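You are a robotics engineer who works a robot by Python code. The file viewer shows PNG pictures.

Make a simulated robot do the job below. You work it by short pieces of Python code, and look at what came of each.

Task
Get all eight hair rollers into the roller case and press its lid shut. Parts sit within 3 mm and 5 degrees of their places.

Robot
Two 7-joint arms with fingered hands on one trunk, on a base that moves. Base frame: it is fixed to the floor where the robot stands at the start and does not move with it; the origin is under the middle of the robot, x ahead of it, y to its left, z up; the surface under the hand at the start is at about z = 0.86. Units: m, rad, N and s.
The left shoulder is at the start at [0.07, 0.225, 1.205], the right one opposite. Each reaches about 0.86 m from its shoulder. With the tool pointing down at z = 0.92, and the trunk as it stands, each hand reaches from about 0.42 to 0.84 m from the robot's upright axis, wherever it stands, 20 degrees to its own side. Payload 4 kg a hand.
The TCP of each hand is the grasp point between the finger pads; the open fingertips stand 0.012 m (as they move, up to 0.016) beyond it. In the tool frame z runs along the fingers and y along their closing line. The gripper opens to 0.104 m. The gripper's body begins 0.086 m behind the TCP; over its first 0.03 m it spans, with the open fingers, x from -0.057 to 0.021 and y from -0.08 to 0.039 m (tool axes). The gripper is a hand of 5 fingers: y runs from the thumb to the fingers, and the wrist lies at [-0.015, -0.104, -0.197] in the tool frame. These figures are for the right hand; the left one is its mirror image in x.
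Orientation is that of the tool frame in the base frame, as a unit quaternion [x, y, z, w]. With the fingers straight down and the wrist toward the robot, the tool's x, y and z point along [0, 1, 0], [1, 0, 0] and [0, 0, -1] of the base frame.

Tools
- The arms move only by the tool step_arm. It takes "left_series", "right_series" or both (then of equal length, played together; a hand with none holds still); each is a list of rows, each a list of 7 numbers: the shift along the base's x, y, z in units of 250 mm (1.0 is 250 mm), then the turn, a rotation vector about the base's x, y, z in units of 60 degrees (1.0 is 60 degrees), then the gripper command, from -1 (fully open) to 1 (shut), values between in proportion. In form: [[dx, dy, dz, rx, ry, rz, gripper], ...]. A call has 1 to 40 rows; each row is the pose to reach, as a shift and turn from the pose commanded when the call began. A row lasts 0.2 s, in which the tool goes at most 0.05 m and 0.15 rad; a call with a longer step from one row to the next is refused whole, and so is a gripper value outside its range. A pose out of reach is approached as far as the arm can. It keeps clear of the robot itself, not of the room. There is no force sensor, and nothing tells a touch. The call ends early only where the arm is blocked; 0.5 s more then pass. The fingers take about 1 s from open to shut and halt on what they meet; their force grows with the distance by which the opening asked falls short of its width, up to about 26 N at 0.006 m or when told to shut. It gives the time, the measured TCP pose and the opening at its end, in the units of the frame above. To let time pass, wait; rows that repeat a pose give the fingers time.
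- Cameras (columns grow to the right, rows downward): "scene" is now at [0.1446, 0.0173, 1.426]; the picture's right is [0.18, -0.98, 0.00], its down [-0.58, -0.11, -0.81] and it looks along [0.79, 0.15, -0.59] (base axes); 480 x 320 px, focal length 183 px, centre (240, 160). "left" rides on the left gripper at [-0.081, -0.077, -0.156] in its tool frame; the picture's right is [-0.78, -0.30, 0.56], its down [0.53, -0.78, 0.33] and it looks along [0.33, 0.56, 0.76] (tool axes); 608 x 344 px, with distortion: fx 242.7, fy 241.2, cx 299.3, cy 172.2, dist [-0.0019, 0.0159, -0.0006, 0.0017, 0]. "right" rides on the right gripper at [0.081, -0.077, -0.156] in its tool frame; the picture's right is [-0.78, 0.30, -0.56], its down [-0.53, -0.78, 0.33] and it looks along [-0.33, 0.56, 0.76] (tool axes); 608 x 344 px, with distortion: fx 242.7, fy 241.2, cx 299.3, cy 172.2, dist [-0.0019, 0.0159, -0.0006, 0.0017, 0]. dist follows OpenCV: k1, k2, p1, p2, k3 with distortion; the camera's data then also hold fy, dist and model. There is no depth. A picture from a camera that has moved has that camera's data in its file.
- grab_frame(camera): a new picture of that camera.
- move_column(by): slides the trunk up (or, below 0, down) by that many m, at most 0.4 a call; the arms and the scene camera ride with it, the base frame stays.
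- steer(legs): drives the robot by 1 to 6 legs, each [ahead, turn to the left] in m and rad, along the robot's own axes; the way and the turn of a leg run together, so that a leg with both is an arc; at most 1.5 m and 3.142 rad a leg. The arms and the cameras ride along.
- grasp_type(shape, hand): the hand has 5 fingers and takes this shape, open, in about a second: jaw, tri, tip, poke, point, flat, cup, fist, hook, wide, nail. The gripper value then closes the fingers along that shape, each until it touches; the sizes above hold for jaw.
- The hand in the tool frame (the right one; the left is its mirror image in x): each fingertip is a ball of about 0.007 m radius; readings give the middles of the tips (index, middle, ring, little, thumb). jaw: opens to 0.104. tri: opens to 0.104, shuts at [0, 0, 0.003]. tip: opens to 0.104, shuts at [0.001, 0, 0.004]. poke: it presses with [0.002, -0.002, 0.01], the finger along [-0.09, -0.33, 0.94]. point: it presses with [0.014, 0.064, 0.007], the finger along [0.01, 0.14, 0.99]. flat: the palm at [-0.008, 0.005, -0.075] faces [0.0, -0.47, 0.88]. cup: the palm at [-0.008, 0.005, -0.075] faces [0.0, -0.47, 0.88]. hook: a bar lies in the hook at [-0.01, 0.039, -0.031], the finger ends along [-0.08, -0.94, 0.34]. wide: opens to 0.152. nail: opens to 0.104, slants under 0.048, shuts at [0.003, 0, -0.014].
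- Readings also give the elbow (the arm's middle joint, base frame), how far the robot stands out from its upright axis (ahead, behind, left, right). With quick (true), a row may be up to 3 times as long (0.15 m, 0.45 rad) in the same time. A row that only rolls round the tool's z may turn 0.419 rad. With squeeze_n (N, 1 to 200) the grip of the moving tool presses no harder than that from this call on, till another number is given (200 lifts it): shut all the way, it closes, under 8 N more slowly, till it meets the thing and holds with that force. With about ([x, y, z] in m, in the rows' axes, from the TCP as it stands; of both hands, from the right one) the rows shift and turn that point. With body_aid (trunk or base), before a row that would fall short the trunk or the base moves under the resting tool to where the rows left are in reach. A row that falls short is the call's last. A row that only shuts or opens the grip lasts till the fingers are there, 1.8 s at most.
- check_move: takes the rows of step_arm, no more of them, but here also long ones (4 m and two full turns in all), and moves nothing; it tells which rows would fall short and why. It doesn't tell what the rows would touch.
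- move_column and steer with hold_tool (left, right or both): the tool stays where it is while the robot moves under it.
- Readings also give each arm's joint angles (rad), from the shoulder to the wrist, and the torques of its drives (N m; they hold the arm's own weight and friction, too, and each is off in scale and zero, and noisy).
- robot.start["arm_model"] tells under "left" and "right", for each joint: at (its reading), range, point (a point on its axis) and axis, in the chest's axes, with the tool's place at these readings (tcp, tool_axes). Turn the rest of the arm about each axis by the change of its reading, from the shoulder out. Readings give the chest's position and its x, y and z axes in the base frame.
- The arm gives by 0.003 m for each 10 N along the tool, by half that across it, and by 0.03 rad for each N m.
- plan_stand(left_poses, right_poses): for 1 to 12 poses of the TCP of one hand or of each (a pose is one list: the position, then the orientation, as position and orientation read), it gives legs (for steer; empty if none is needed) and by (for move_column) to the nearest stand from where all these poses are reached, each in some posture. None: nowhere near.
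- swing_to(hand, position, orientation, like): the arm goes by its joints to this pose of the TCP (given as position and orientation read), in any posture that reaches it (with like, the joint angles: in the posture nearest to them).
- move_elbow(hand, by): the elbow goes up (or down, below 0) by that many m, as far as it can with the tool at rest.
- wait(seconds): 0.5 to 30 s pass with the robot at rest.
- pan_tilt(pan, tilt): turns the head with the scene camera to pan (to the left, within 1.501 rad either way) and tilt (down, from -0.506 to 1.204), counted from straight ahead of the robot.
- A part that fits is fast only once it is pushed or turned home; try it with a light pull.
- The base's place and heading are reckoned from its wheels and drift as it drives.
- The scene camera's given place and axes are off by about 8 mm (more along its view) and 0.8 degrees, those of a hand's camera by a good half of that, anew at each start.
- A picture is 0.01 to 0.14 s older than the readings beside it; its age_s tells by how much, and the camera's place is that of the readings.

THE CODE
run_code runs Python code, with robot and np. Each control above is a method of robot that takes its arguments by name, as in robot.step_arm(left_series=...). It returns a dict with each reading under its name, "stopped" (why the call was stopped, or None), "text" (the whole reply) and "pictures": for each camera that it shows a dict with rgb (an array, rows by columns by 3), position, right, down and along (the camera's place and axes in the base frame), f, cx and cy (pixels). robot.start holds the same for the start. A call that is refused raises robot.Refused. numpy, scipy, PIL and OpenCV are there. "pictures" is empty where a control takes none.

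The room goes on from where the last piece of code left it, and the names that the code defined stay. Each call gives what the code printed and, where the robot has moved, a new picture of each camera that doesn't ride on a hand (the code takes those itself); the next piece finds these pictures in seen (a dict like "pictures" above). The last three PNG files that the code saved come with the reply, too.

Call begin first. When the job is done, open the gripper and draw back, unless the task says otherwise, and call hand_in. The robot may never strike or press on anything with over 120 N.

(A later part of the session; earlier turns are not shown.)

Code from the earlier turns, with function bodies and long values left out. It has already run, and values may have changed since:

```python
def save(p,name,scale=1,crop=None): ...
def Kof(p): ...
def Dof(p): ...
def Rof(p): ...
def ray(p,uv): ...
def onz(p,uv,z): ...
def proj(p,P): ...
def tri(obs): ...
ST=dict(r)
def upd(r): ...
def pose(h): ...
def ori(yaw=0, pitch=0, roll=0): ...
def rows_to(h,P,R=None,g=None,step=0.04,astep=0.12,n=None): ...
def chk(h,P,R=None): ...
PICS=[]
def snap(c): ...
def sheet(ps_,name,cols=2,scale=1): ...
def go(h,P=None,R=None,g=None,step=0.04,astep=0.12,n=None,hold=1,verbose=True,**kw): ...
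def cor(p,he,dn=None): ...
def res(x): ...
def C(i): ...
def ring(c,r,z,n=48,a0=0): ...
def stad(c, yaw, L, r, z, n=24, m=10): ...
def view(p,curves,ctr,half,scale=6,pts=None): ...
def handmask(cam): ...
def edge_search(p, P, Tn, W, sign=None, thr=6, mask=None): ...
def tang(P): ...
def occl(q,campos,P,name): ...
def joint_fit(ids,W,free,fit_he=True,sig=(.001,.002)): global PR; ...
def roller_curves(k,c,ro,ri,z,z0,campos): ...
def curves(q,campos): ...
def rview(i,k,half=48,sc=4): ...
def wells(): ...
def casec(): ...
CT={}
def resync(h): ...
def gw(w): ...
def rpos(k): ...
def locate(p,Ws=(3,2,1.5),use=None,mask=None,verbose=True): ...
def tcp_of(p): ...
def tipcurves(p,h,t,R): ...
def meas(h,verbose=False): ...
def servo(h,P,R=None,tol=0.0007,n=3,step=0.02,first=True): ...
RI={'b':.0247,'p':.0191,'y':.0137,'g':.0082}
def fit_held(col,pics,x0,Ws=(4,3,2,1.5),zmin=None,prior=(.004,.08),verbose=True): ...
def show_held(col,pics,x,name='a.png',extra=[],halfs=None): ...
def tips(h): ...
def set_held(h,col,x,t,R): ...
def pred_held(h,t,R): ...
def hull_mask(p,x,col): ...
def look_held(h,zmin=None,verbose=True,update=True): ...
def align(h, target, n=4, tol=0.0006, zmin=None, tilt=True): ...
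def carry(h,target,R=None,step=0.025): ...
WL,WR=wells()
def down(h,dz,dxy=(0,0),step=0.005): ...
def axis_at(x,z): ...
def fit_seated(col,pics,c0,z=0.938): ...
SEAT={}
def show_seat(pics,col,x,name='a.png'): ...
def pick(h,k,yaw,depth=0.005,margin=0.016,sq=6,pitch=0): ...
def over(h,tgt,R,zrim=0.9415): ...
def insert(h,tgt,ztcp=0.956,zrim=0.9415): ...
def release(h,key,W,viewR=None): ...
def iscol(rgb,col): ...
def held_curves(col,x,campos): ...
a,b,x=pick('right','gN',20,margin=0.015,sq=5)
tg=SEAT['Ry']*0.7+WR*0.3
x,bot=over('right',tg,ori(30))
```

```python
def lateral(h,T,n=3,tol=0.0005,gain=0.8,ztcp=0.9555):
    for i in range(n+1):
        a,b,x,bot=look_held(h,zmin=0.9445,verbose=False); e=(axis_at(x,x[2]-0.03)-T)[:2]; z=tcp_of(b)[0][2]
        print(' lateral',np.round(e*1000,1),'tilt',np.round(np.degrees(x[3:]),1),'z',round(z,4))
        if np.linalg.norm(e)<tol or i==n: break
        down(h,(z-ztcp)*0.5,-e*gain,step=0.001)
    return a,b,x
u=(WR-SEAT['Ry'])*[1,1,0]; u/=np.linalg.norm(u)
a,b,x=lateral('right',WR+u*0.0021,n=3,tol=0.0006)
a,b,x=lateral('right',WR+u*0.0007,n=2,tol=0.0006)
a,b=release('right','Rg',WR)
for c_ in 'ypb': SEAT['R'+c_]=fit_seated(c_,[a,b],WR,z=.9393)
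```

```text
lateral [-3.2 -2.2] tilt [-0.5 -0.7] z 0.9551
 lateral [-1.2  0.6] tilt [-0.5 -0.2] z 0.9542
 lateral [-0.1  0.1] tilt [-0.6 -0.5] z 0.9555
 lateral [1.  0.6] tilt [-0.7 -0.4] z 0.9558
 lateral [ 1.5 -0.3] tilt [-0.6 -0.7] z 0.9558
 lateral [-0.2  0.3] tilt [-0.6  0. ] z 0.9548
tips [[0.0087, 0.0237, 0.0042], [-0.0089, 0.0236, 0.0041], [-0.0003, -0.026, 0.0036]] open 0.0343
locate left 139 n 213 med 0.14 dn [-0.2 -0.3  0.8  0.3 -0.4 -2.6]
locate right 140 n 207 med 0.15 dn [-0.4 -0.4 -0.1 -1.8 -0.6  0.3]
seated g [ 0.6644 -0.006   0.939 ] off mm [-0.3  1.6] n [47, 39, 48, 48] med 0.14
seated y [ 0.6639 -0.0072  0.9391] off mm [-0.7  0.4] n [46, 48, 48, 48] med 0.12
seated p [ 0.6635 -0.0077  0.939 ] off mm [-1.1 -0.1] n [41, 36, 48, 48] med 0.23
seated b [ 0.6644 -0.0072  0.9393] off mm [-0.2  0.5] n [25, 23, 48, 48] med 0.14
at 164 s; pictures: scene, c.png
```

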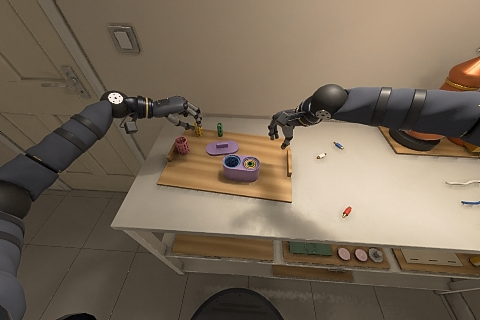

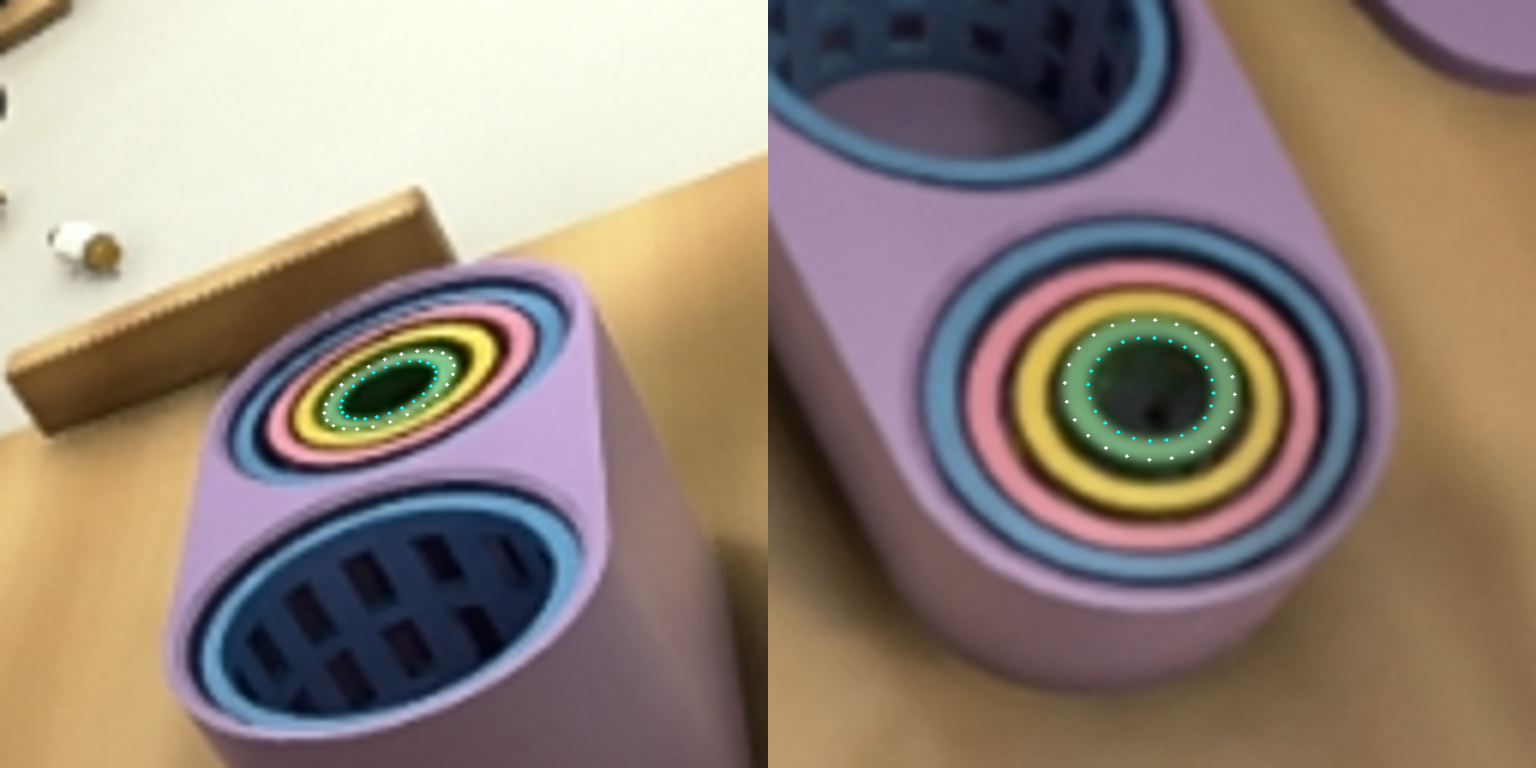

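```python
def simcam(h,P,R):
    t,q=CT[h]; Mx=(R*q).as_matrix(); p=dict([x for x in PICS if x['cam']==h][-1]); p.update(position=np.array(P)+R.apply(t),right=Mx[:,0],down=Mx[:,1],along=Mx[:,2]); return p
for P,o in [((0.72,-0.13,1.02),(40,15,20)),((0.72,-0.12,1.02),(35,20,25)),((0.73,-0.12,1.02),(45,25,10)),((0.70,-0.12,1.02),(30,15,25))]:
    p=simcam('right',P,ori(*o)); print(P,o,p['position'],proj(p,np.array([WL,WL+[0,0,.08],WR,rpos('pB')+[0,0,.08],rpos('yF')+[0,0,.08],rpos('gF')+[0,0,.08]])).round().tolist()); chk('right',P,ori(*o))
for k,y in (('pB',-15),('yF',-10),('gF',-25)): chk('left',rpos(k)+[0,0,0.055],ori(y))
```

```text
(0.72, -0.13, 1.02) (40, 15, 20) [ 0.6128 -0.1894  1.1682] [[159.0, 147.0], [154.0, 86.0], [172.0, 186.0], [183.0, 20.0], [252.0, 38.0], [282.0, 65.0]]
right hand would fall short: row 5 (row 5: joint 7 at its end (1 is at the shoulder); short by 0.01 m and 0.122 rad; another posture of the arm reaches the last pose; with body_aid the robot looks for a place from which the rows are in reach)
right fingertips at the last pose, as now bent (base frame): [[0.731, -0.107, 1.026], [0.743, -0.118, 1.02], [0.733, -0.173, 1.061], [0.74, -0.184, 1.063], [0.701, -0.143, 1.011]]
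(0.72, -0.12, 1.02) (35, 20, 25) [ 0.6062 -0.1898  1.1585] [[155.0, 174.0], [148.0, 113.0], [172.0, 212.0], [171.0, 51.0], [239.0, 63.0], [270.0, 84.0]]
right hand would fall short: row 5 (row 5: joint 7 at its end (1 is at the shoulder); short by 0.006 m and 0.122 rad; another posture of the arm reaches the last pose; with body_aid the robot looks for a place from which the rows are in reach)
right fingertips at the last pose, as now bent (base frame): [[0.733, -0.098, 1.029], [0.744, -0.11, 1.022], [0.73, -0.169, 1.056], [0.736, -0.18, 1.056], [0.701, -0.131, 1.009]]
(0.73, -0.12, 1.02) (45, 25, 10) [ 0.5923 -0.1823  1.139 ] [[138.0, 143.0], [152.0, 77.0], [148.0, 187.0], [185.0, 29.0], [250.0, 60.0], [277.0, 89.0]]
right hand would fall short: row 5 (row 5: joint 7 at its end (1 is at the shoulder); short by 0.008 m and 0.14 rad; another posture of the arm reaches the last pose; with body_aid the robot looks for a place from which the rows are in reach)
right fingertips at the last pose, as now bent (base frame): [[0.739, -0.096, 1.028], [0.753, -0.108, 1.026], [0.735, -0.163, 1.064], [0.741, -0.173, 1.067], [0.714, -0.134, 1.007]]
(0.7, -0.12, 1.02) (30, 15, 25) [ 0.5914 -0.1733  1.1696] [[163.0, 168.0], [153.0, 109.0], [187.0, 205.0], [159.0, 35.0], [231.0, 44.0], [267.0, 67.0]]
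every row is in reach
right fingertips at the last pose, as now bent (base frame): [[0.715, -0.099, 1.027], [0.725, -0.112, 1.02], [0.708, -0.168, 1.057], [0.713, -0.179, 1.058], [0.679, -0.13, 1.011]]
every row is in reach
left fingertips at the last pose, as now bent (base frame): [[0.777, 0.254, 0.987], [0.782, 0.271, 0.987], [0.768, 0.292, 1.046], [0.77, 0.303, 1.053], [0.755, 0.269, 0.988]]
every row is in reach
left fingertips at the last pose, as now bent (base frame): [[0.885, 0.216, 0.987], [0.888, 0.234, 0.987], [0.872, 0.253, 1.046], [0.873, 0.265, 1.053], [0.862, 0.229, 0.988]]
every row is in reach
left fingertips at the last pose, as now bent (base frame): [[0.885, 0.116, 0.987], [0.892, 0.133, 0.987], [0.882, 0.155, 1.046], [0.886, 0.166, 1.053], [0.866, 0.135, 0.988]]
at 164 s; pictures: scene
```

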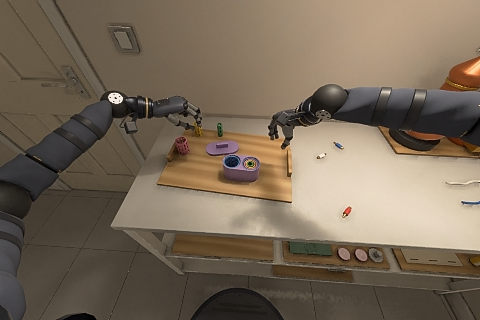

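```python
r=go('right',(0.70,-0.115,1.005),ori(28,17,25),g=0.7,hold=2); print(ST['right_joint angles'])
r=go('left',(0.75,0.23,1.04),ori(-35,15,0))
a,b,x=pick('left','pB',-12)
save(a,'b.png',2)
```

```text
right at [ 0.7003 -0.1131  1.0044] err mm [ 0.3  1.9 -0.6] rot [-0.01  0.01 -0.12] open 0.0136 t 165.6
[1.58, 0.96, -1.805, 1.798, -1.494, 0.323, -2.793]
left at [0.7507 0.2318 1.0407] err mm [0.7 1.8 0.7] rot [ 0.07  0.33 -0.03] open 0.0099 t 167.0
[1.354, 0.885, -1.325, 1.543, 1.145, -1.063, 0.489]
 servo 0 cam err [-1.4  0.3 -0.9] read err [-2.   0.7 -0.9] rot [ 0.    0.08 -0.13]
 servo 1 cam err [ 1.1 -0.5  0.8] read err [ 0.6 -1.4  0.7] rot [ 0.06  0.09 -0.11]
 servo 0 cam err [-1.  -0.   0.8] read err [-1.  -0.5 -0. ] rot [ 0.07  0.09 -0.08]
 servo 1 cam err [0.3 0.4 0. ] read err [-0.1  0.1 -0. ] rot [ 0.11  0.12 -0.08]
tips [[-0.0089, 0.0254, 0.0043], [0.0093, 0.0258, 0.0029], [-0.0004, -0.0277, 0.0031]] open 0.0396
tips [[-0.0089, 0.0254, 0.0043], [0.0093, 0.0258, 0.0029], [-0.0004, -0.0277, 0.0031]] open 0.0396
held top [0.7692 0.2657 1.0197] bot [0.7692 0.265  0.9587] tilt deg [-0.7 -0. ] n [115, 117] med 0.26
in hand {'col': 'p', 'p': array([-0.0004, -0.0004, -0.0052]), 'ax': array([ 0.0121, -0.0052, -0.9999])}
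at 176 s; pictures: scene, a.png, b.png
```

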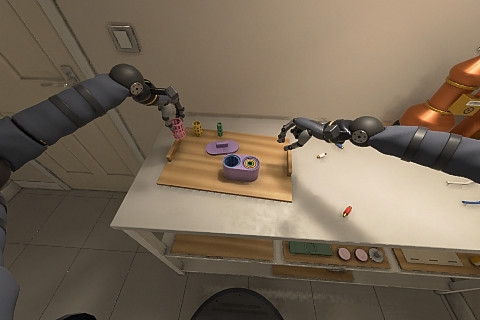

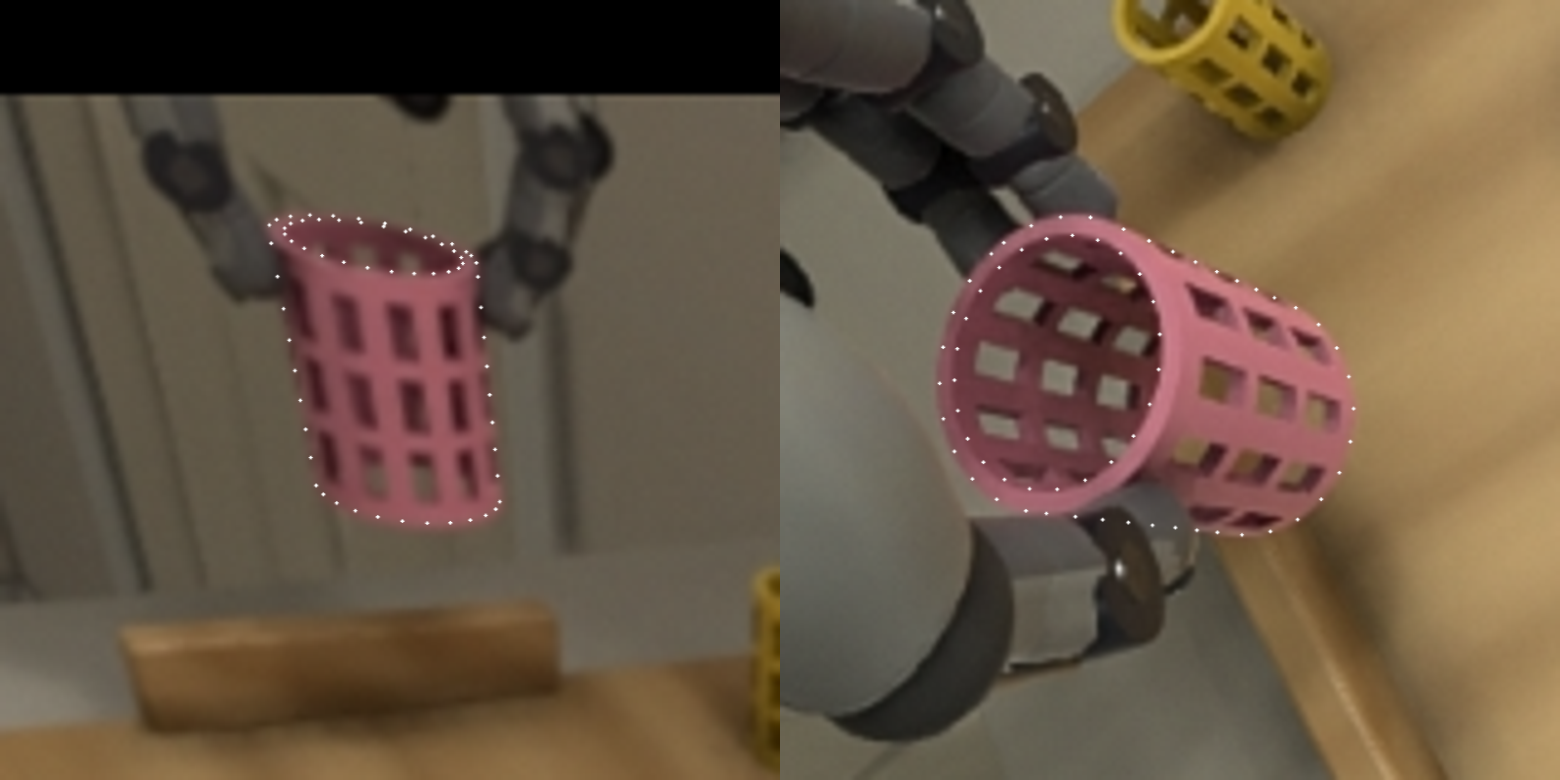

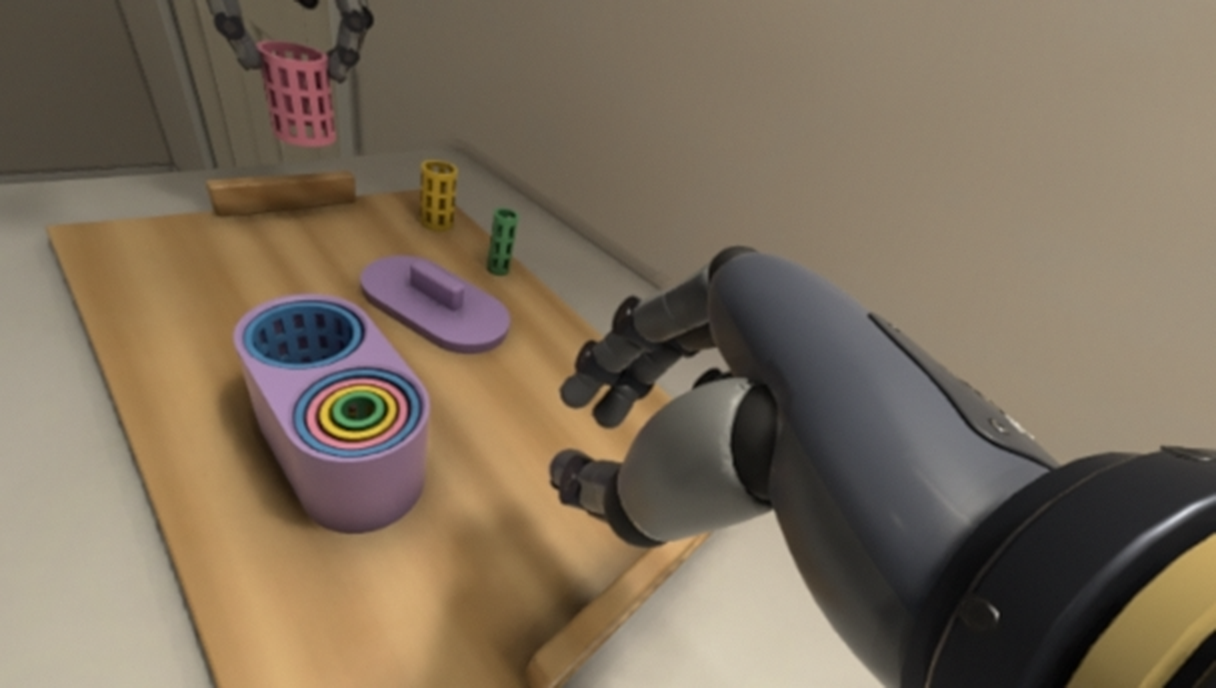

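```python
tg=SEAT['Lb']*0.4+WL*0.6
carry('left',np.array([tg[0],tg[1],0.9415+0.018]),ori(-30))
look_held('left')
x,bot=over('left',tg,ori(-30))
if np.linalg.norm((bot-tg)[:2])<0.0011: ok=insert('left',tg,ztcp=0.956)
```

```text
left at [0.67   0.0584 1.0151] err mm [-1.1  0.8  0.5] rot [ 0.12  0.19 -0.15] open 0.0396 t 179.1
held top [0.6685 0.0584 1.0206] bot [0.6691 0.0581 0.9596] tilt deg [-0.3 -0.5] n [101, 79] med 0.23
   vs predicted [ 0.2 -0.1 -0. ] [-0.3 -0.7]
left at [0.6716 0.0557 1.0122] err mm [-0.4 -1.  -0.3] rot [-0.25  0.01  0.  ] open 0.0396 t 179.7
 align 0 bot err [ 2.3 -1.2  1.1] tilt [ 0.  -0.3]
 align 1 bot err [-0.6 -0.4 -0.2] tilt [0.4 0.6]
 align 2 bot err [-0.5  0.3 -0.6] tilt [0.2 0.1]
 insert tcp z 0.9895 off [0.3 0.8] tilt [ 0.4 -0.2] slip [-0.  -0.1 -0.2] open 0.0375
 insert tcp z 0.9714 off [-0.6 -1.1] tilt [ 0.1 -0.3] slip [-0.1 -0.1 -0.3] open 0.0375
 insert tcp z 0.9554 off [0.2 1.2] tilt [ 1.  -0.9] slip [-0.5 -0.4 -0.5] open 0.039
 insert tcp z 0.9566 off [0.3 0.1] tilt [-0.  -0.3] slip [0.5 0.2 0.7] open 0.0387
at 187 s; pictures: scene, a.png, b.png
```

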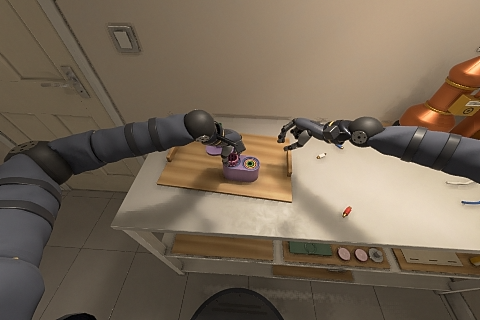

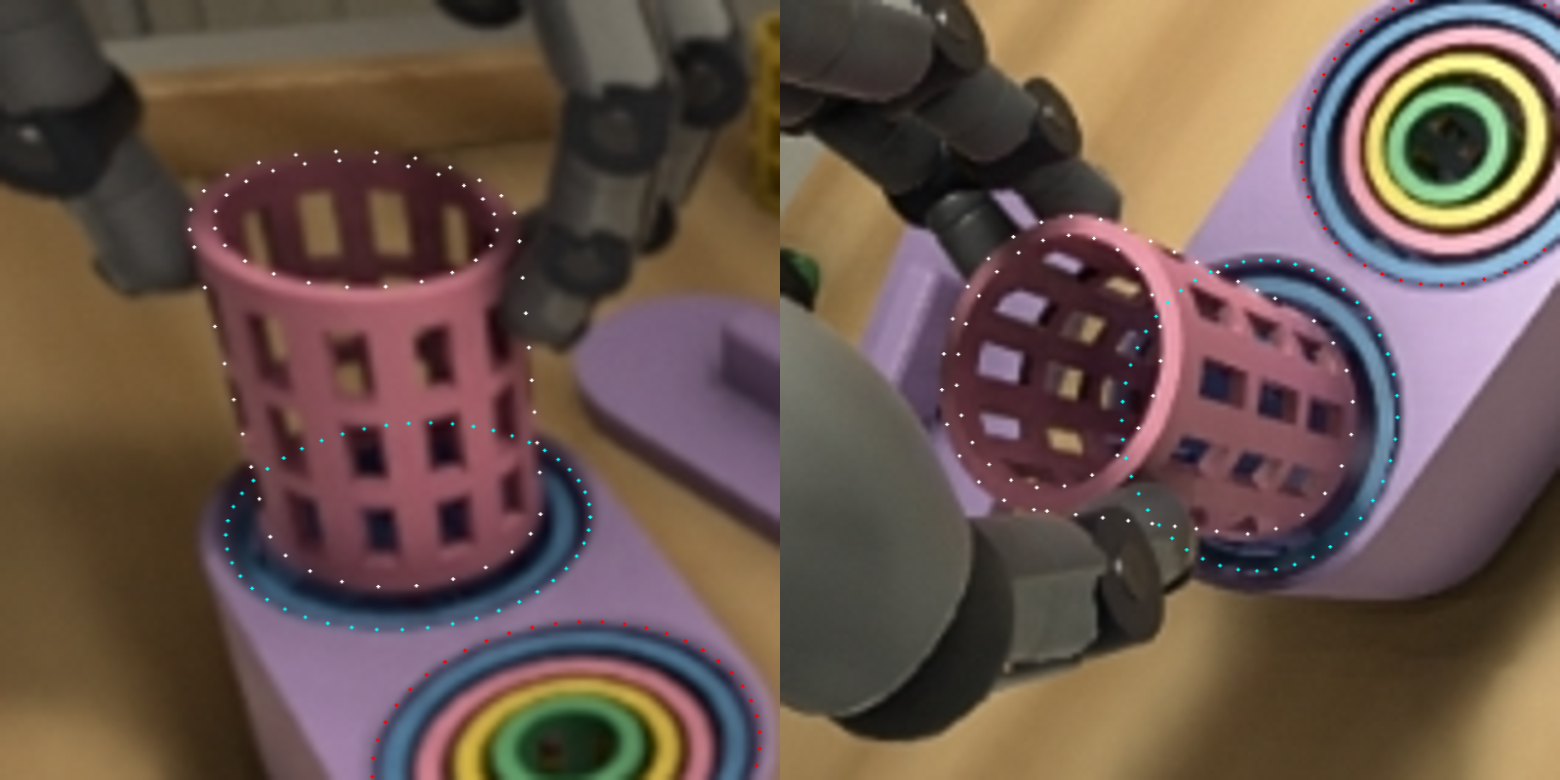

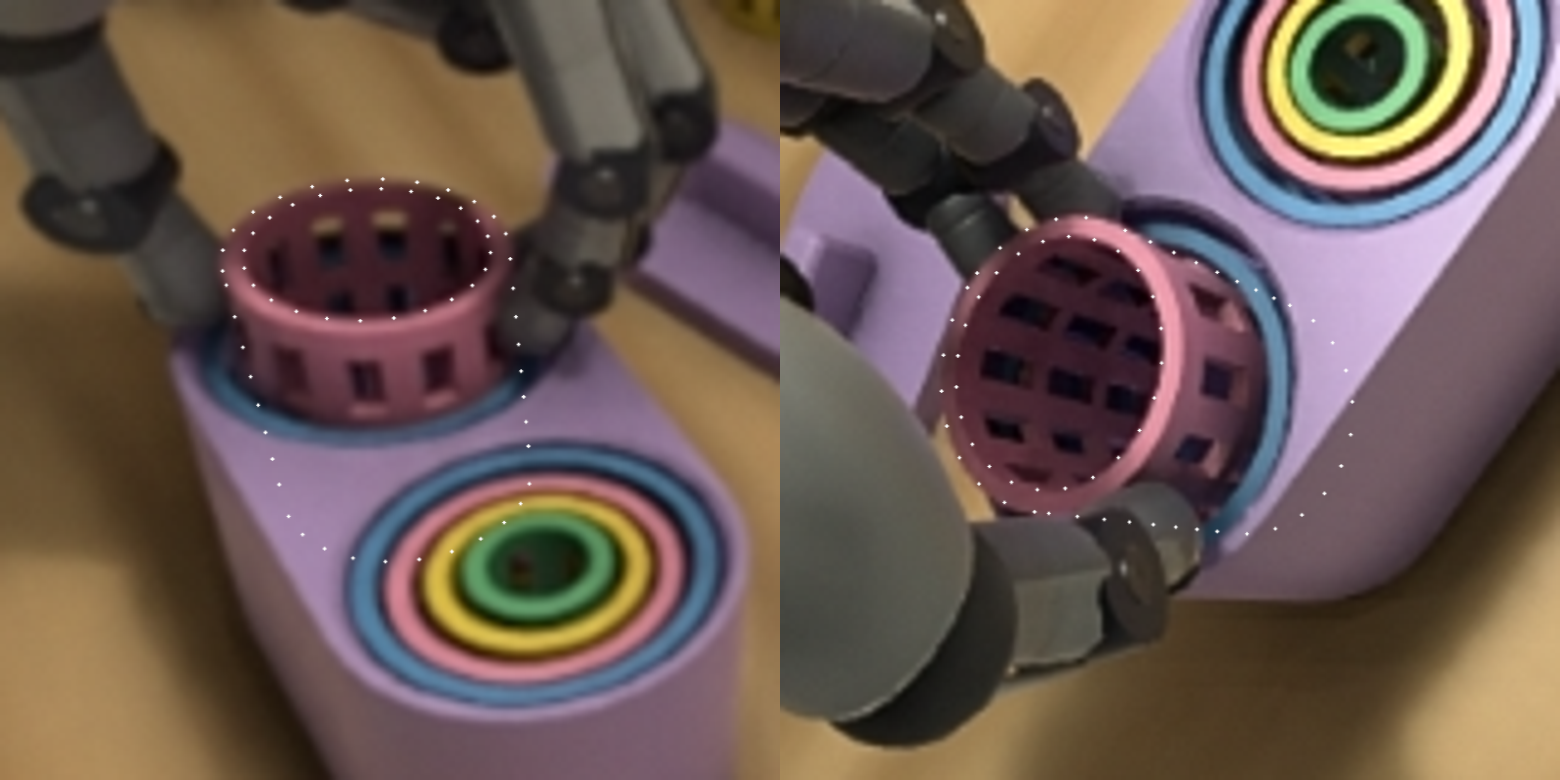

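```python
a,b=release('left','Lp',WL); SEAT['Lb']=fit_seated('b',[a,b],WL,z=.9393)
a,b,x=pick('left','yF',-12,margin=0.015)
```

```text
tips [[-0.0094, 0.0349, 0.0039], [0.0088, 0.0349, 0.0041], [0.0003, -0.0364, 0.0031]] open 0.0556
locate right 163 n 252 med 0.19 dn [ 0.6  0.2  0.2 -1.8 -0.7 -1.4]
locate left 164 n 162 med 0.14 dn [-0.6 -0.1 -0.1  5.5  0.8 -0.3]
seated p [0.6673 0.0572 0.9397] off mm [-2.5  0.1] n [48, 48, 26, 27] med 0.17
seated b [0.6687 0.0578 0.94  ] off mm [-1.1  0.7] n [39, 31, 48, 48] med 0.2
[1.436, 0.506, -1.353, 0.951, 1.237, -0.997, 0.255]
 servo 0 cam err [-1.2 -2.4 -1.2] read err [-1.2 -4.  -1.2] rot [-0.1   0.07 -0.08]
 servo 1 cam err [ 1.1  1.1 -0.4] read err [ 1.8  0.6 -1.2] rot [-0.09  0.14 -0.05]
 servo 2 cam err [ 0.1 -0.3  0.7] read err [ 0.2 -0.1  1.2] rot [-0.09  0.02 -0.08]
code10:29: RuntimeWarning: invalid value encountered in cast
  ii=np.clip(uv.round().astype(int),0,[Wd-1,H-1]); ok&=mask[ii[:,1],ii[:,0]]==0
 servo 0 cam err [-0.6  1.3  0.3] read err [-1.   1.1  0.5] rot [-0.01  0.01 -0.09]
 servo 1 cam err [-0.3 -0.8 -0.1] read err [ 0.2 -1.   0.2] rot [-0.03  0.12 -0.12]
 servo 2 cam err [-0.1  0.3  0.7] read err [ 0.3 -0.7 -0.3] rot [-0.08  0.11 -0.08]
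tips [[-0.0091, 0.0184, 0.0042], [0.0089, 0.0206, 0.0044], [0.0006, -0.024, 0.0027]] open 0.0271
tips [[-0.0092, 0.0178, 0.0059], [0.0081, 0.0192, 0.0043], [0.0006, -0.024, 0.0027]] open 0.026
held top [0.8733 0.2277 1.0198] bot [0.8726 0.2302 0.9588] tilt deg [2.4 0.7] n [107, 115] med 0.3
in hand {'col': 'y', 'p': array([ 0.0002, -0.0013, -0.0046]), 'ax': array([-0.0406,  0.0198, -0.999 ])}
at 202 s; pictures: scene, c.png, a.png
```

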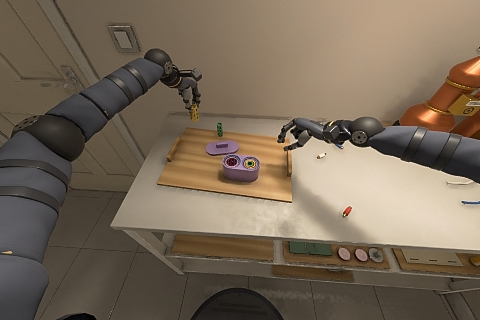

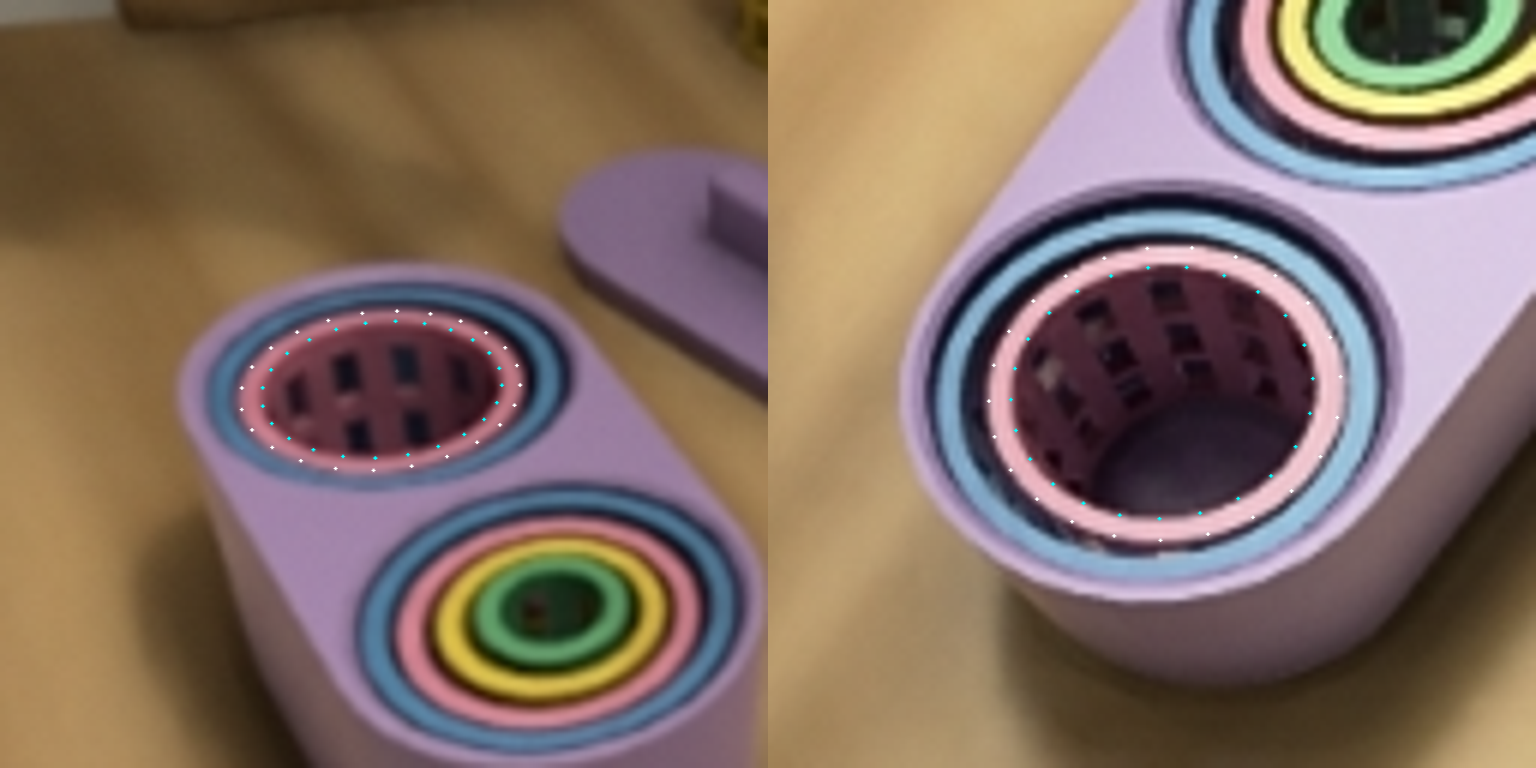

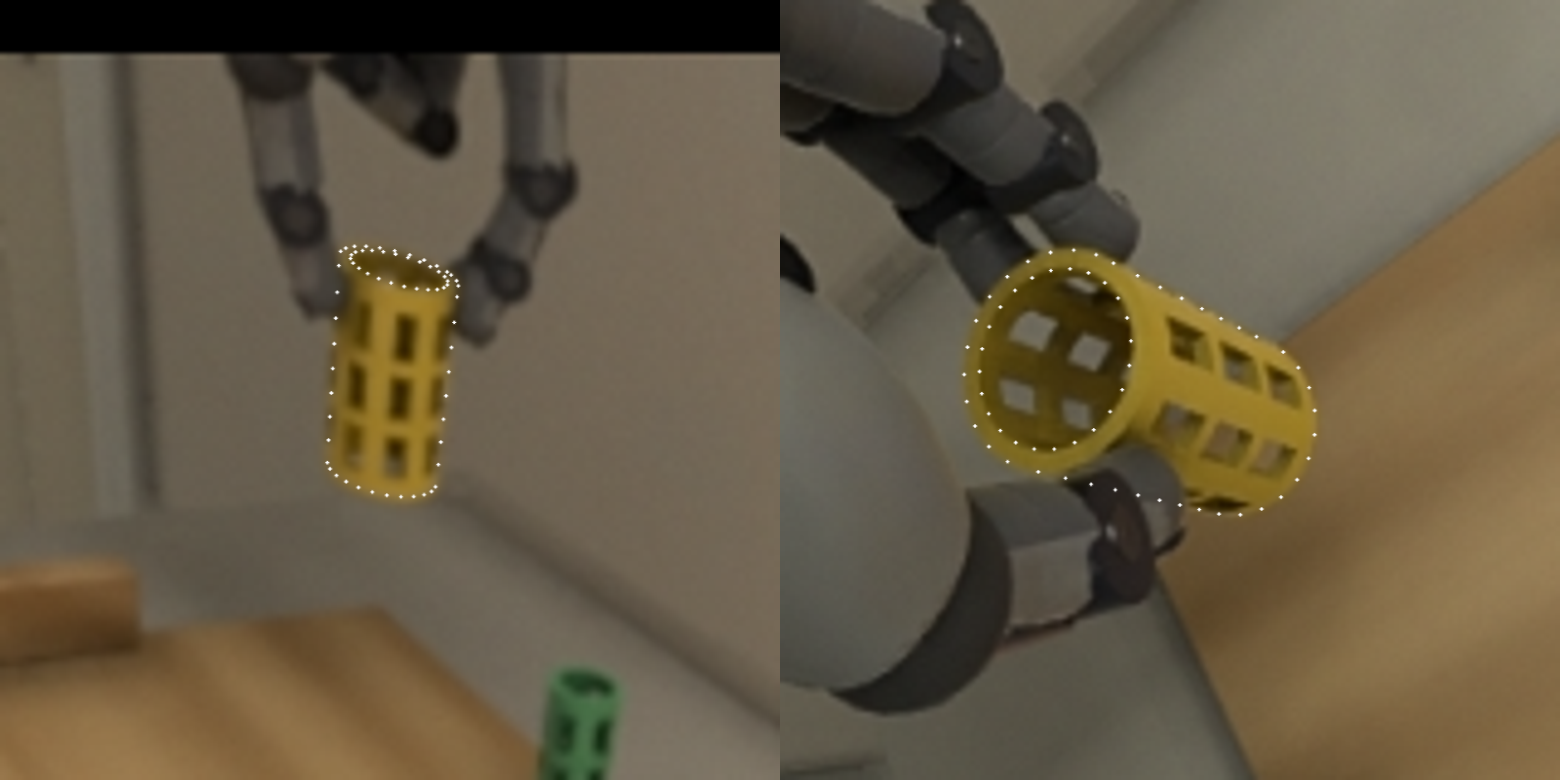

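```python
_curves2=curves
LAND=['Rb','Rp','Ry','Rg']
def curves(q,campos):
    out=_curves2(q,campos); N=ring([0,0],1,0,24); T=np.c_[-N[:,1],N[:,0],N[:,2]]
    for key in LAND:
        c=SEAT[key].copy(); c[2]=0.9391; far=((campos-c)*N).sum(1)<0
        out.append(('case',c+N*RI[key[1]],T,N,(.58,.58,.58),far))
    return out
tg=SEAT['Lp']*0.75+WL*0.25
carry('left',np.array([tg[0],tg[1],0.9415+0.018]),ori(-30))
look_held('left')
x,bot=over('left',tg,ori(-30))
if np.linalg.norm((bot-tg)[:2])<0.001: ok=insert('left',tg,ztcp=0.956)
```

```text
left at [0.6714 0.055  1.0163] err mm [ 1.4 -1.5  1.2] rot [ 0.01 -0.08 -0.25] open 0.0274 t 205.3
held top [0.6704 0.0564 1.0207] bot [0.6707 0.0553 0.9597] tilt deg [-1.  -0.4] n [109, 106] med 0.23
   vs predicted [-0.   0.1  0.2] [-1.1 -0.2]
left at [0.668  0.0574 1.0121] err mm [ 0.5 -0.  -0.8] rot [ 0.04 -0.19 -0.25] open 0.0278 t 206.0
 align 0 bot err [-2.6 -0.2  0.3] tilt [-1.5  0.2]
 align 1 bot err [0.1 0.3 0.3] tilt [-0.   0.4]
 insert tcp z 0.9898 off [1.5 0.7] tilt [ 0.7 -0.6] slip [ 0.1 -0.  -0. ] open 0.0278
 insert tcp z 0.9725 off [-0.4  0.6] tilt [ 0.2 -1.3] slip [-0.4 -0.2  0.2] open 0.0263
 insert tcp z 0.9565 off [ 0.7 -0.5] tilt [ 0.1 -1.8] slip [ 0.1  0.  -0. ] open 0.0264
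 insert tcp z 0.9564 off [-0.1 -0.4] tilt [-0.1 -1.3] slip [0.4 0.2 0.1] open 0.0268
at 212 s; pictures: scene, a.png, b.png
```

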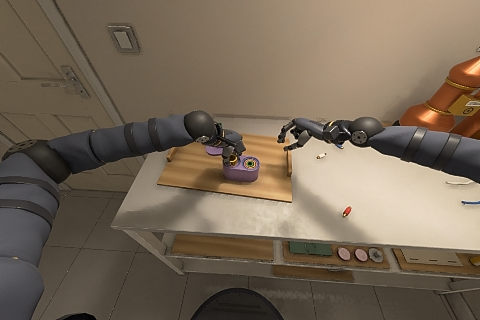

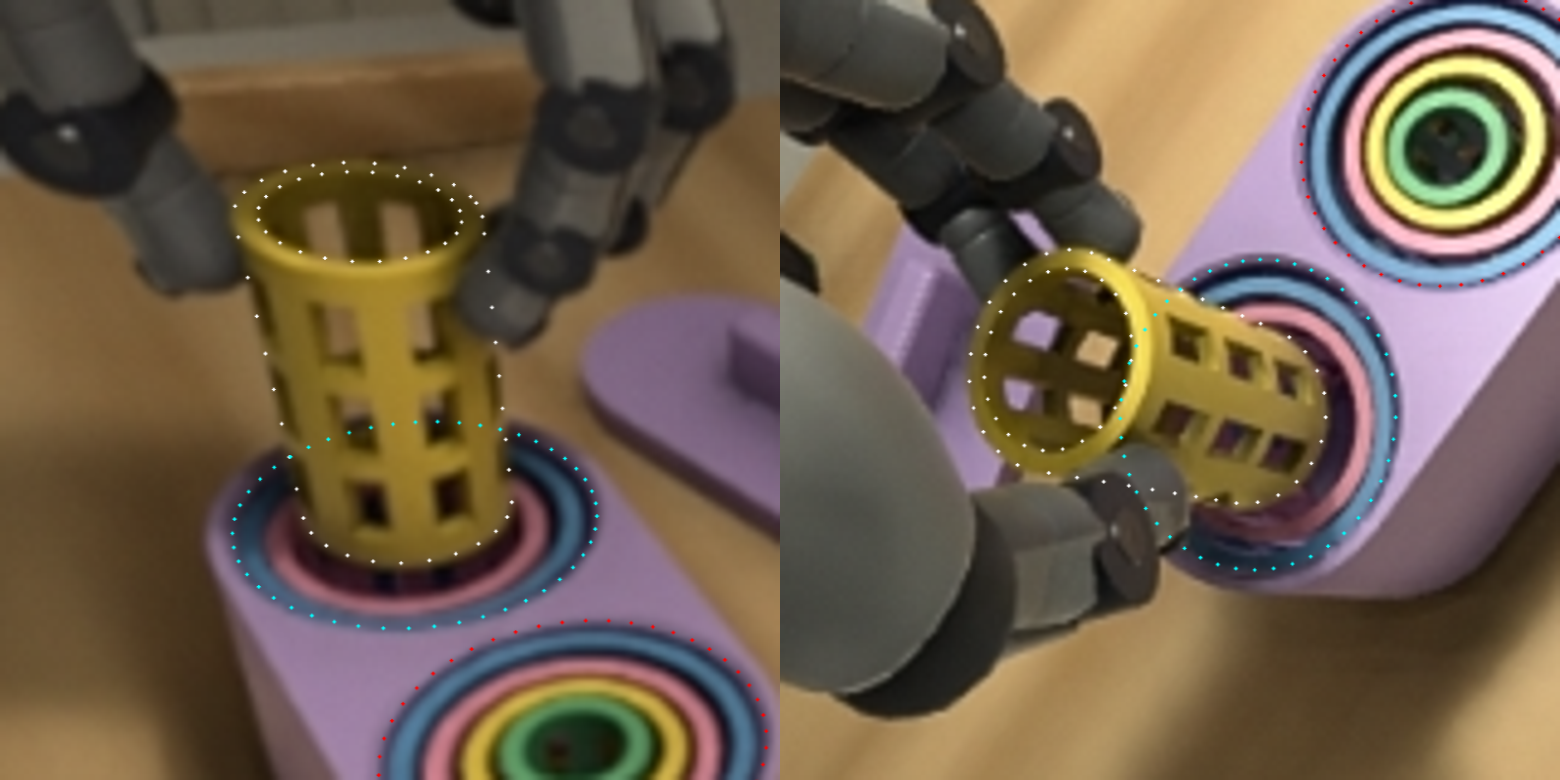

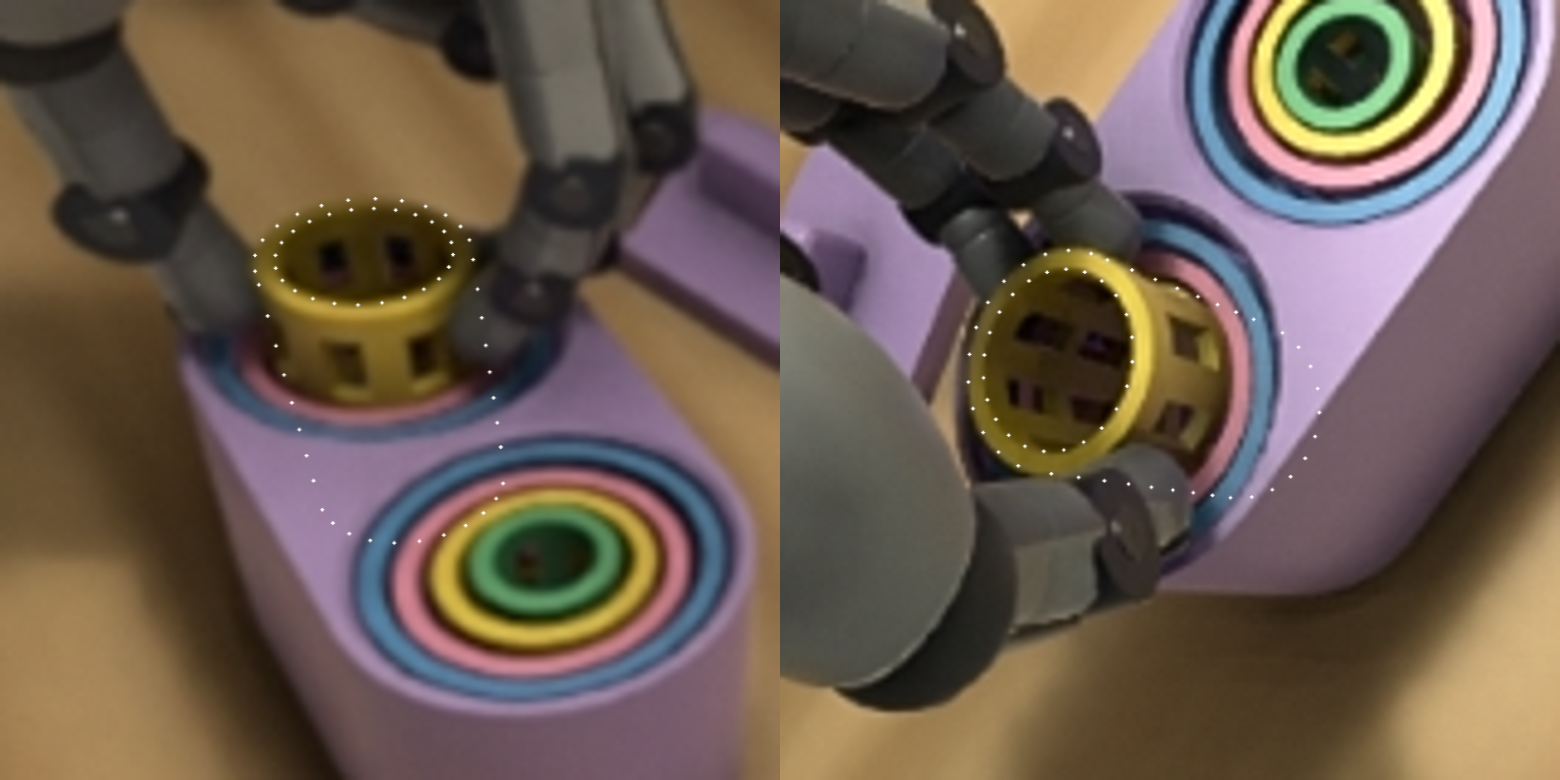

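```python
a,b,x=lateral('left',WL+np.array([0.0015,0,0]),n=3,tol=0.0006,ztcp=0.956)
a,b,x=lateral('left',WL+np.array([0.0005,-0.0003,0]),n=2,tol=0.0006,ztcp=0.956)
a,b=release('left','Ly',WL)
for c_ in 'pb': SEAT['L'+c_]=fit_seated(c_,[a,b],WL,z=.9393)
```

```text
lateral [-3.4 -0.3] tilt [-0.1 -1.5] z 0.9564
 lateral [-1.   0.5] tilt [-0.2 -0.9] z 0.9556
 lateral [ 0.1 -0.8] tilt [-0.3 -0.9] z 0.9563
 lateral [0.6 0.4] tilt [-0.1 -1.3] z 0.9564
 lateral [1.5 0.7] tilt [-0.2 -1.2] z 0.9564
 lateral [0.2 0.4] tilt [-0.  -1.3] z 0.9549
tips [[-0.008, 0.031, 0.004], [0.008, 0.0287, 0.004], [0.0002, -0.0309, 0.0027]] open 0.0456
locate right 199 n 242 med 0.17 dn [ 0.6  0.3  0.1 -2.5 -2.7 -0.4]
locate left 200 n 205 med 0.11 dn [-0.5  0.4  1.4  1.1  0.9  0.2]
seated y [0.6683 0.0559 0.9393] off mm [-1.5 -1.1] n [48, 48, 48, 48] med 0.16
seated p [0.669  0.0571 0.9391] off mm [-0.8  0.1] n [46, 44, 20, 21] med 0.14
seated b [0.669  0.058  0.9393] off mm [-0.8  0.9] n [42, 33, 48, 48] med 0.16
at 220 s; pictures: scene, c.png
```

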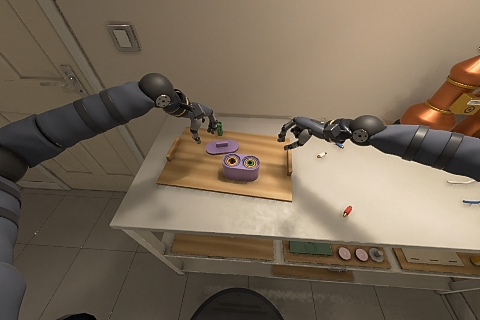

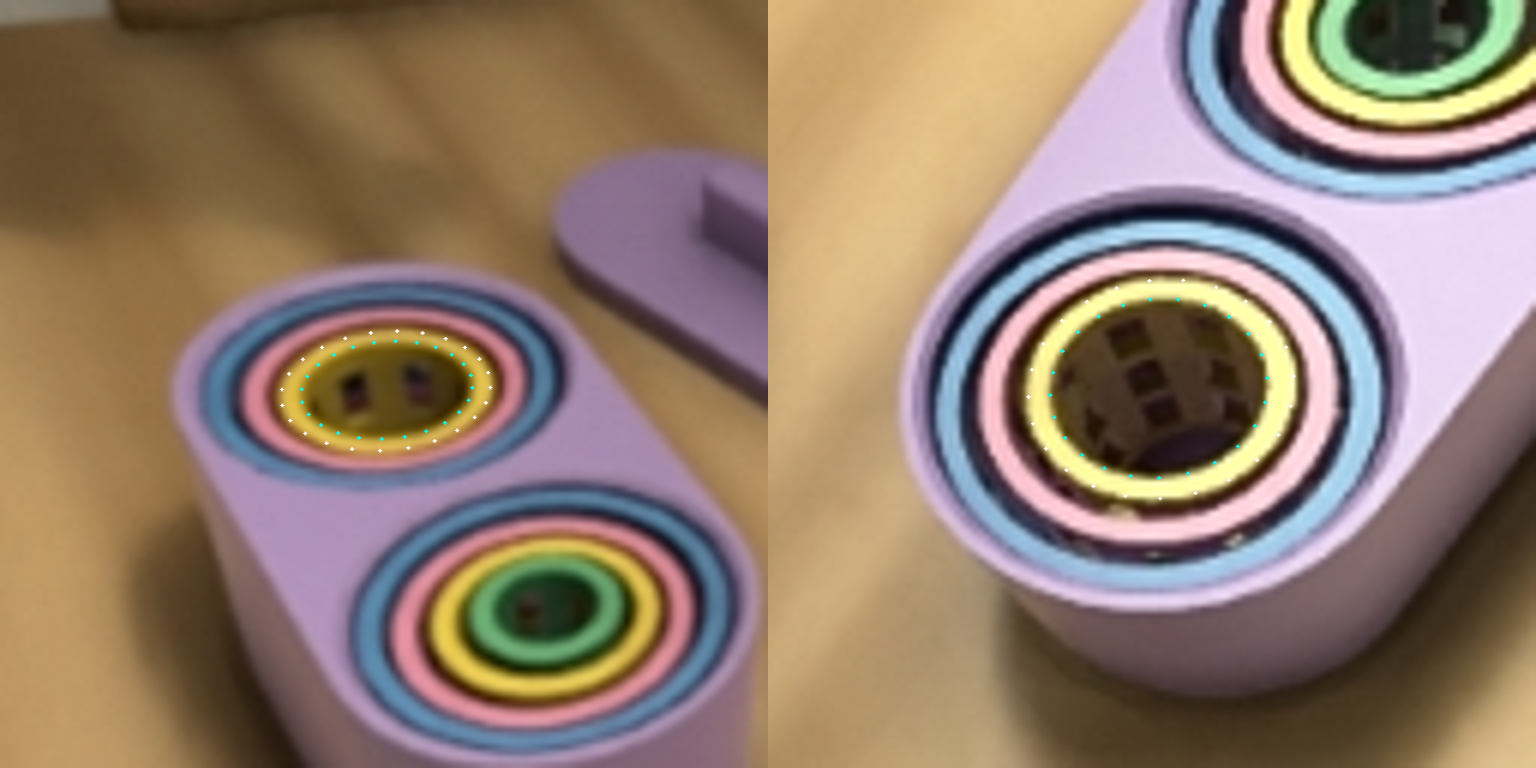

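```python
a,b,x=pick('left','gF',-22,margin=0.015,sq=5)
```

```text
[1.431, 0.339, -1.323, 0.869, 1.258, -0.995, 0.14]
 servo 0 cam err [ 0.7  0.8 -0.6] read err [ 1.1 -0.9  0.3] rot [-0.2  -0.05 -0.24]
 servo 0 cam err [-0.5 -0.9  0.5] read err [-0.  -1.4  0.1] rot [-0.06 -0.01 -0.18]
 servo 1 cam err [-0.5  0.2  0.5] read err [-0.2 -0.3  0.9] rot [-0.17 -0.03 -0.14]
tips [[-0.0078, 0.0117, 0.0041], [0.0084, 0.0127, 0.0039], [-0.0003, -0.0185, 0.0022]] open 0.0159
tips [[-0.0078, 0.0117, 0.0041], [0.0089, 0.012, 0.0038], [-0.0003, -0.0185, 0.0022]] open 0.0161
held top [0.8767 0.1305 1.0199] bot [0.8762 0.1308 0.9589] tilt deg [0.3 0.4] n [109, 117] med 0.21
in hand {'col': 'g', 'p': array([ 0.0002, -0.0015, -0.0047]), 'ax': array([-0.0049,  0.0114, -0.9999])}
at 229 s; pictures: scene, a.png
```

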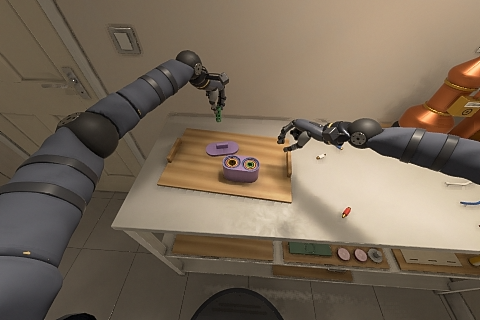

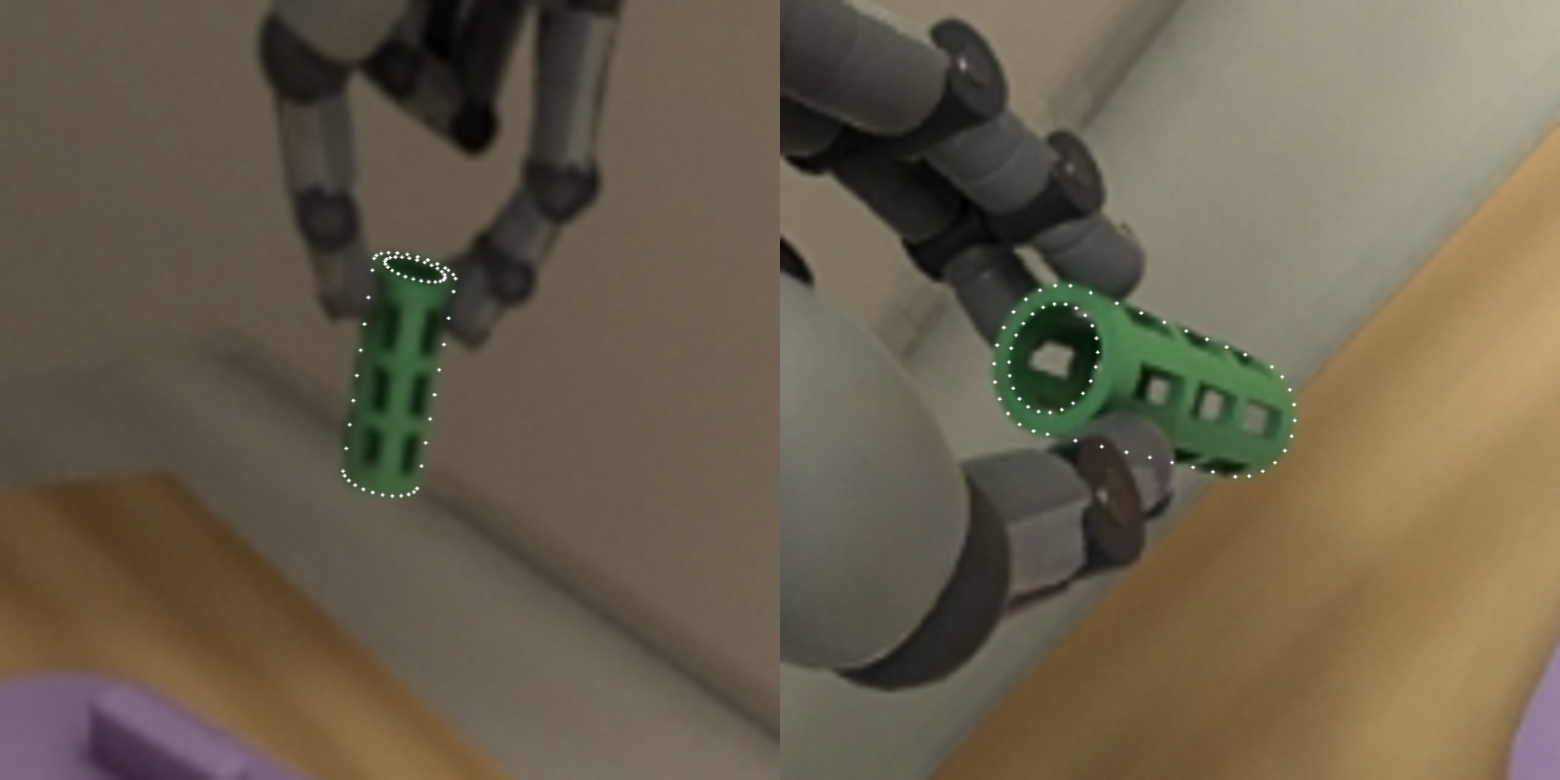

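```python
tg=SEAT['Ly']*0.75+WL*0.25
carry('left',np.array([tg[0],tg[1],0.9415+0.018]),ori(-30))
look_held('left')
x,bot=over('left',tg,ori(-30))
if np.linalg.norm((bot-tg)[:2])<0.001: ok=insert('left',tg,ztcp=0.9555)
```

```text
left at [0.6706 0.0545 1.0134] err mm [-0.1 -0.3 -1.5] rot [0.08 0.14 0.16] open 0.0143 t 231.6
held top [0.6685 0.0549 1.0185] bot [0.6695 0.055  0.9575] tilt deg [ 0.  -0.9] n [104, 114] med 0.18
   vs predicted [-0.1  0.2 -0.1] [-0.1 -0.9]
left at [0.6711 0.0555 1.0148] err mm [ 0.4 -0.6 -0. ] rot [-0.05  0.11 -0.25] open 0.0153 t 232.7
 align 0 bot err [ 0.5 -1.5  2.8] tilt [-1.9  0.4]
 align 1 bot err [-0.3  1.1 -0.4] tilt [0.4 0.1]
 align 2 bot err [ 0.  -0.8  0.3] tilt [-0.3  0.4]
 align 3 bot err [0.7 0.6 0.3] tilt [ 0.4 -0.1]
 align 4 bot err [-0.9 -1.   0.2] tilt [0.1 0.2]
at 237 s; pictures: scene, a.png
```

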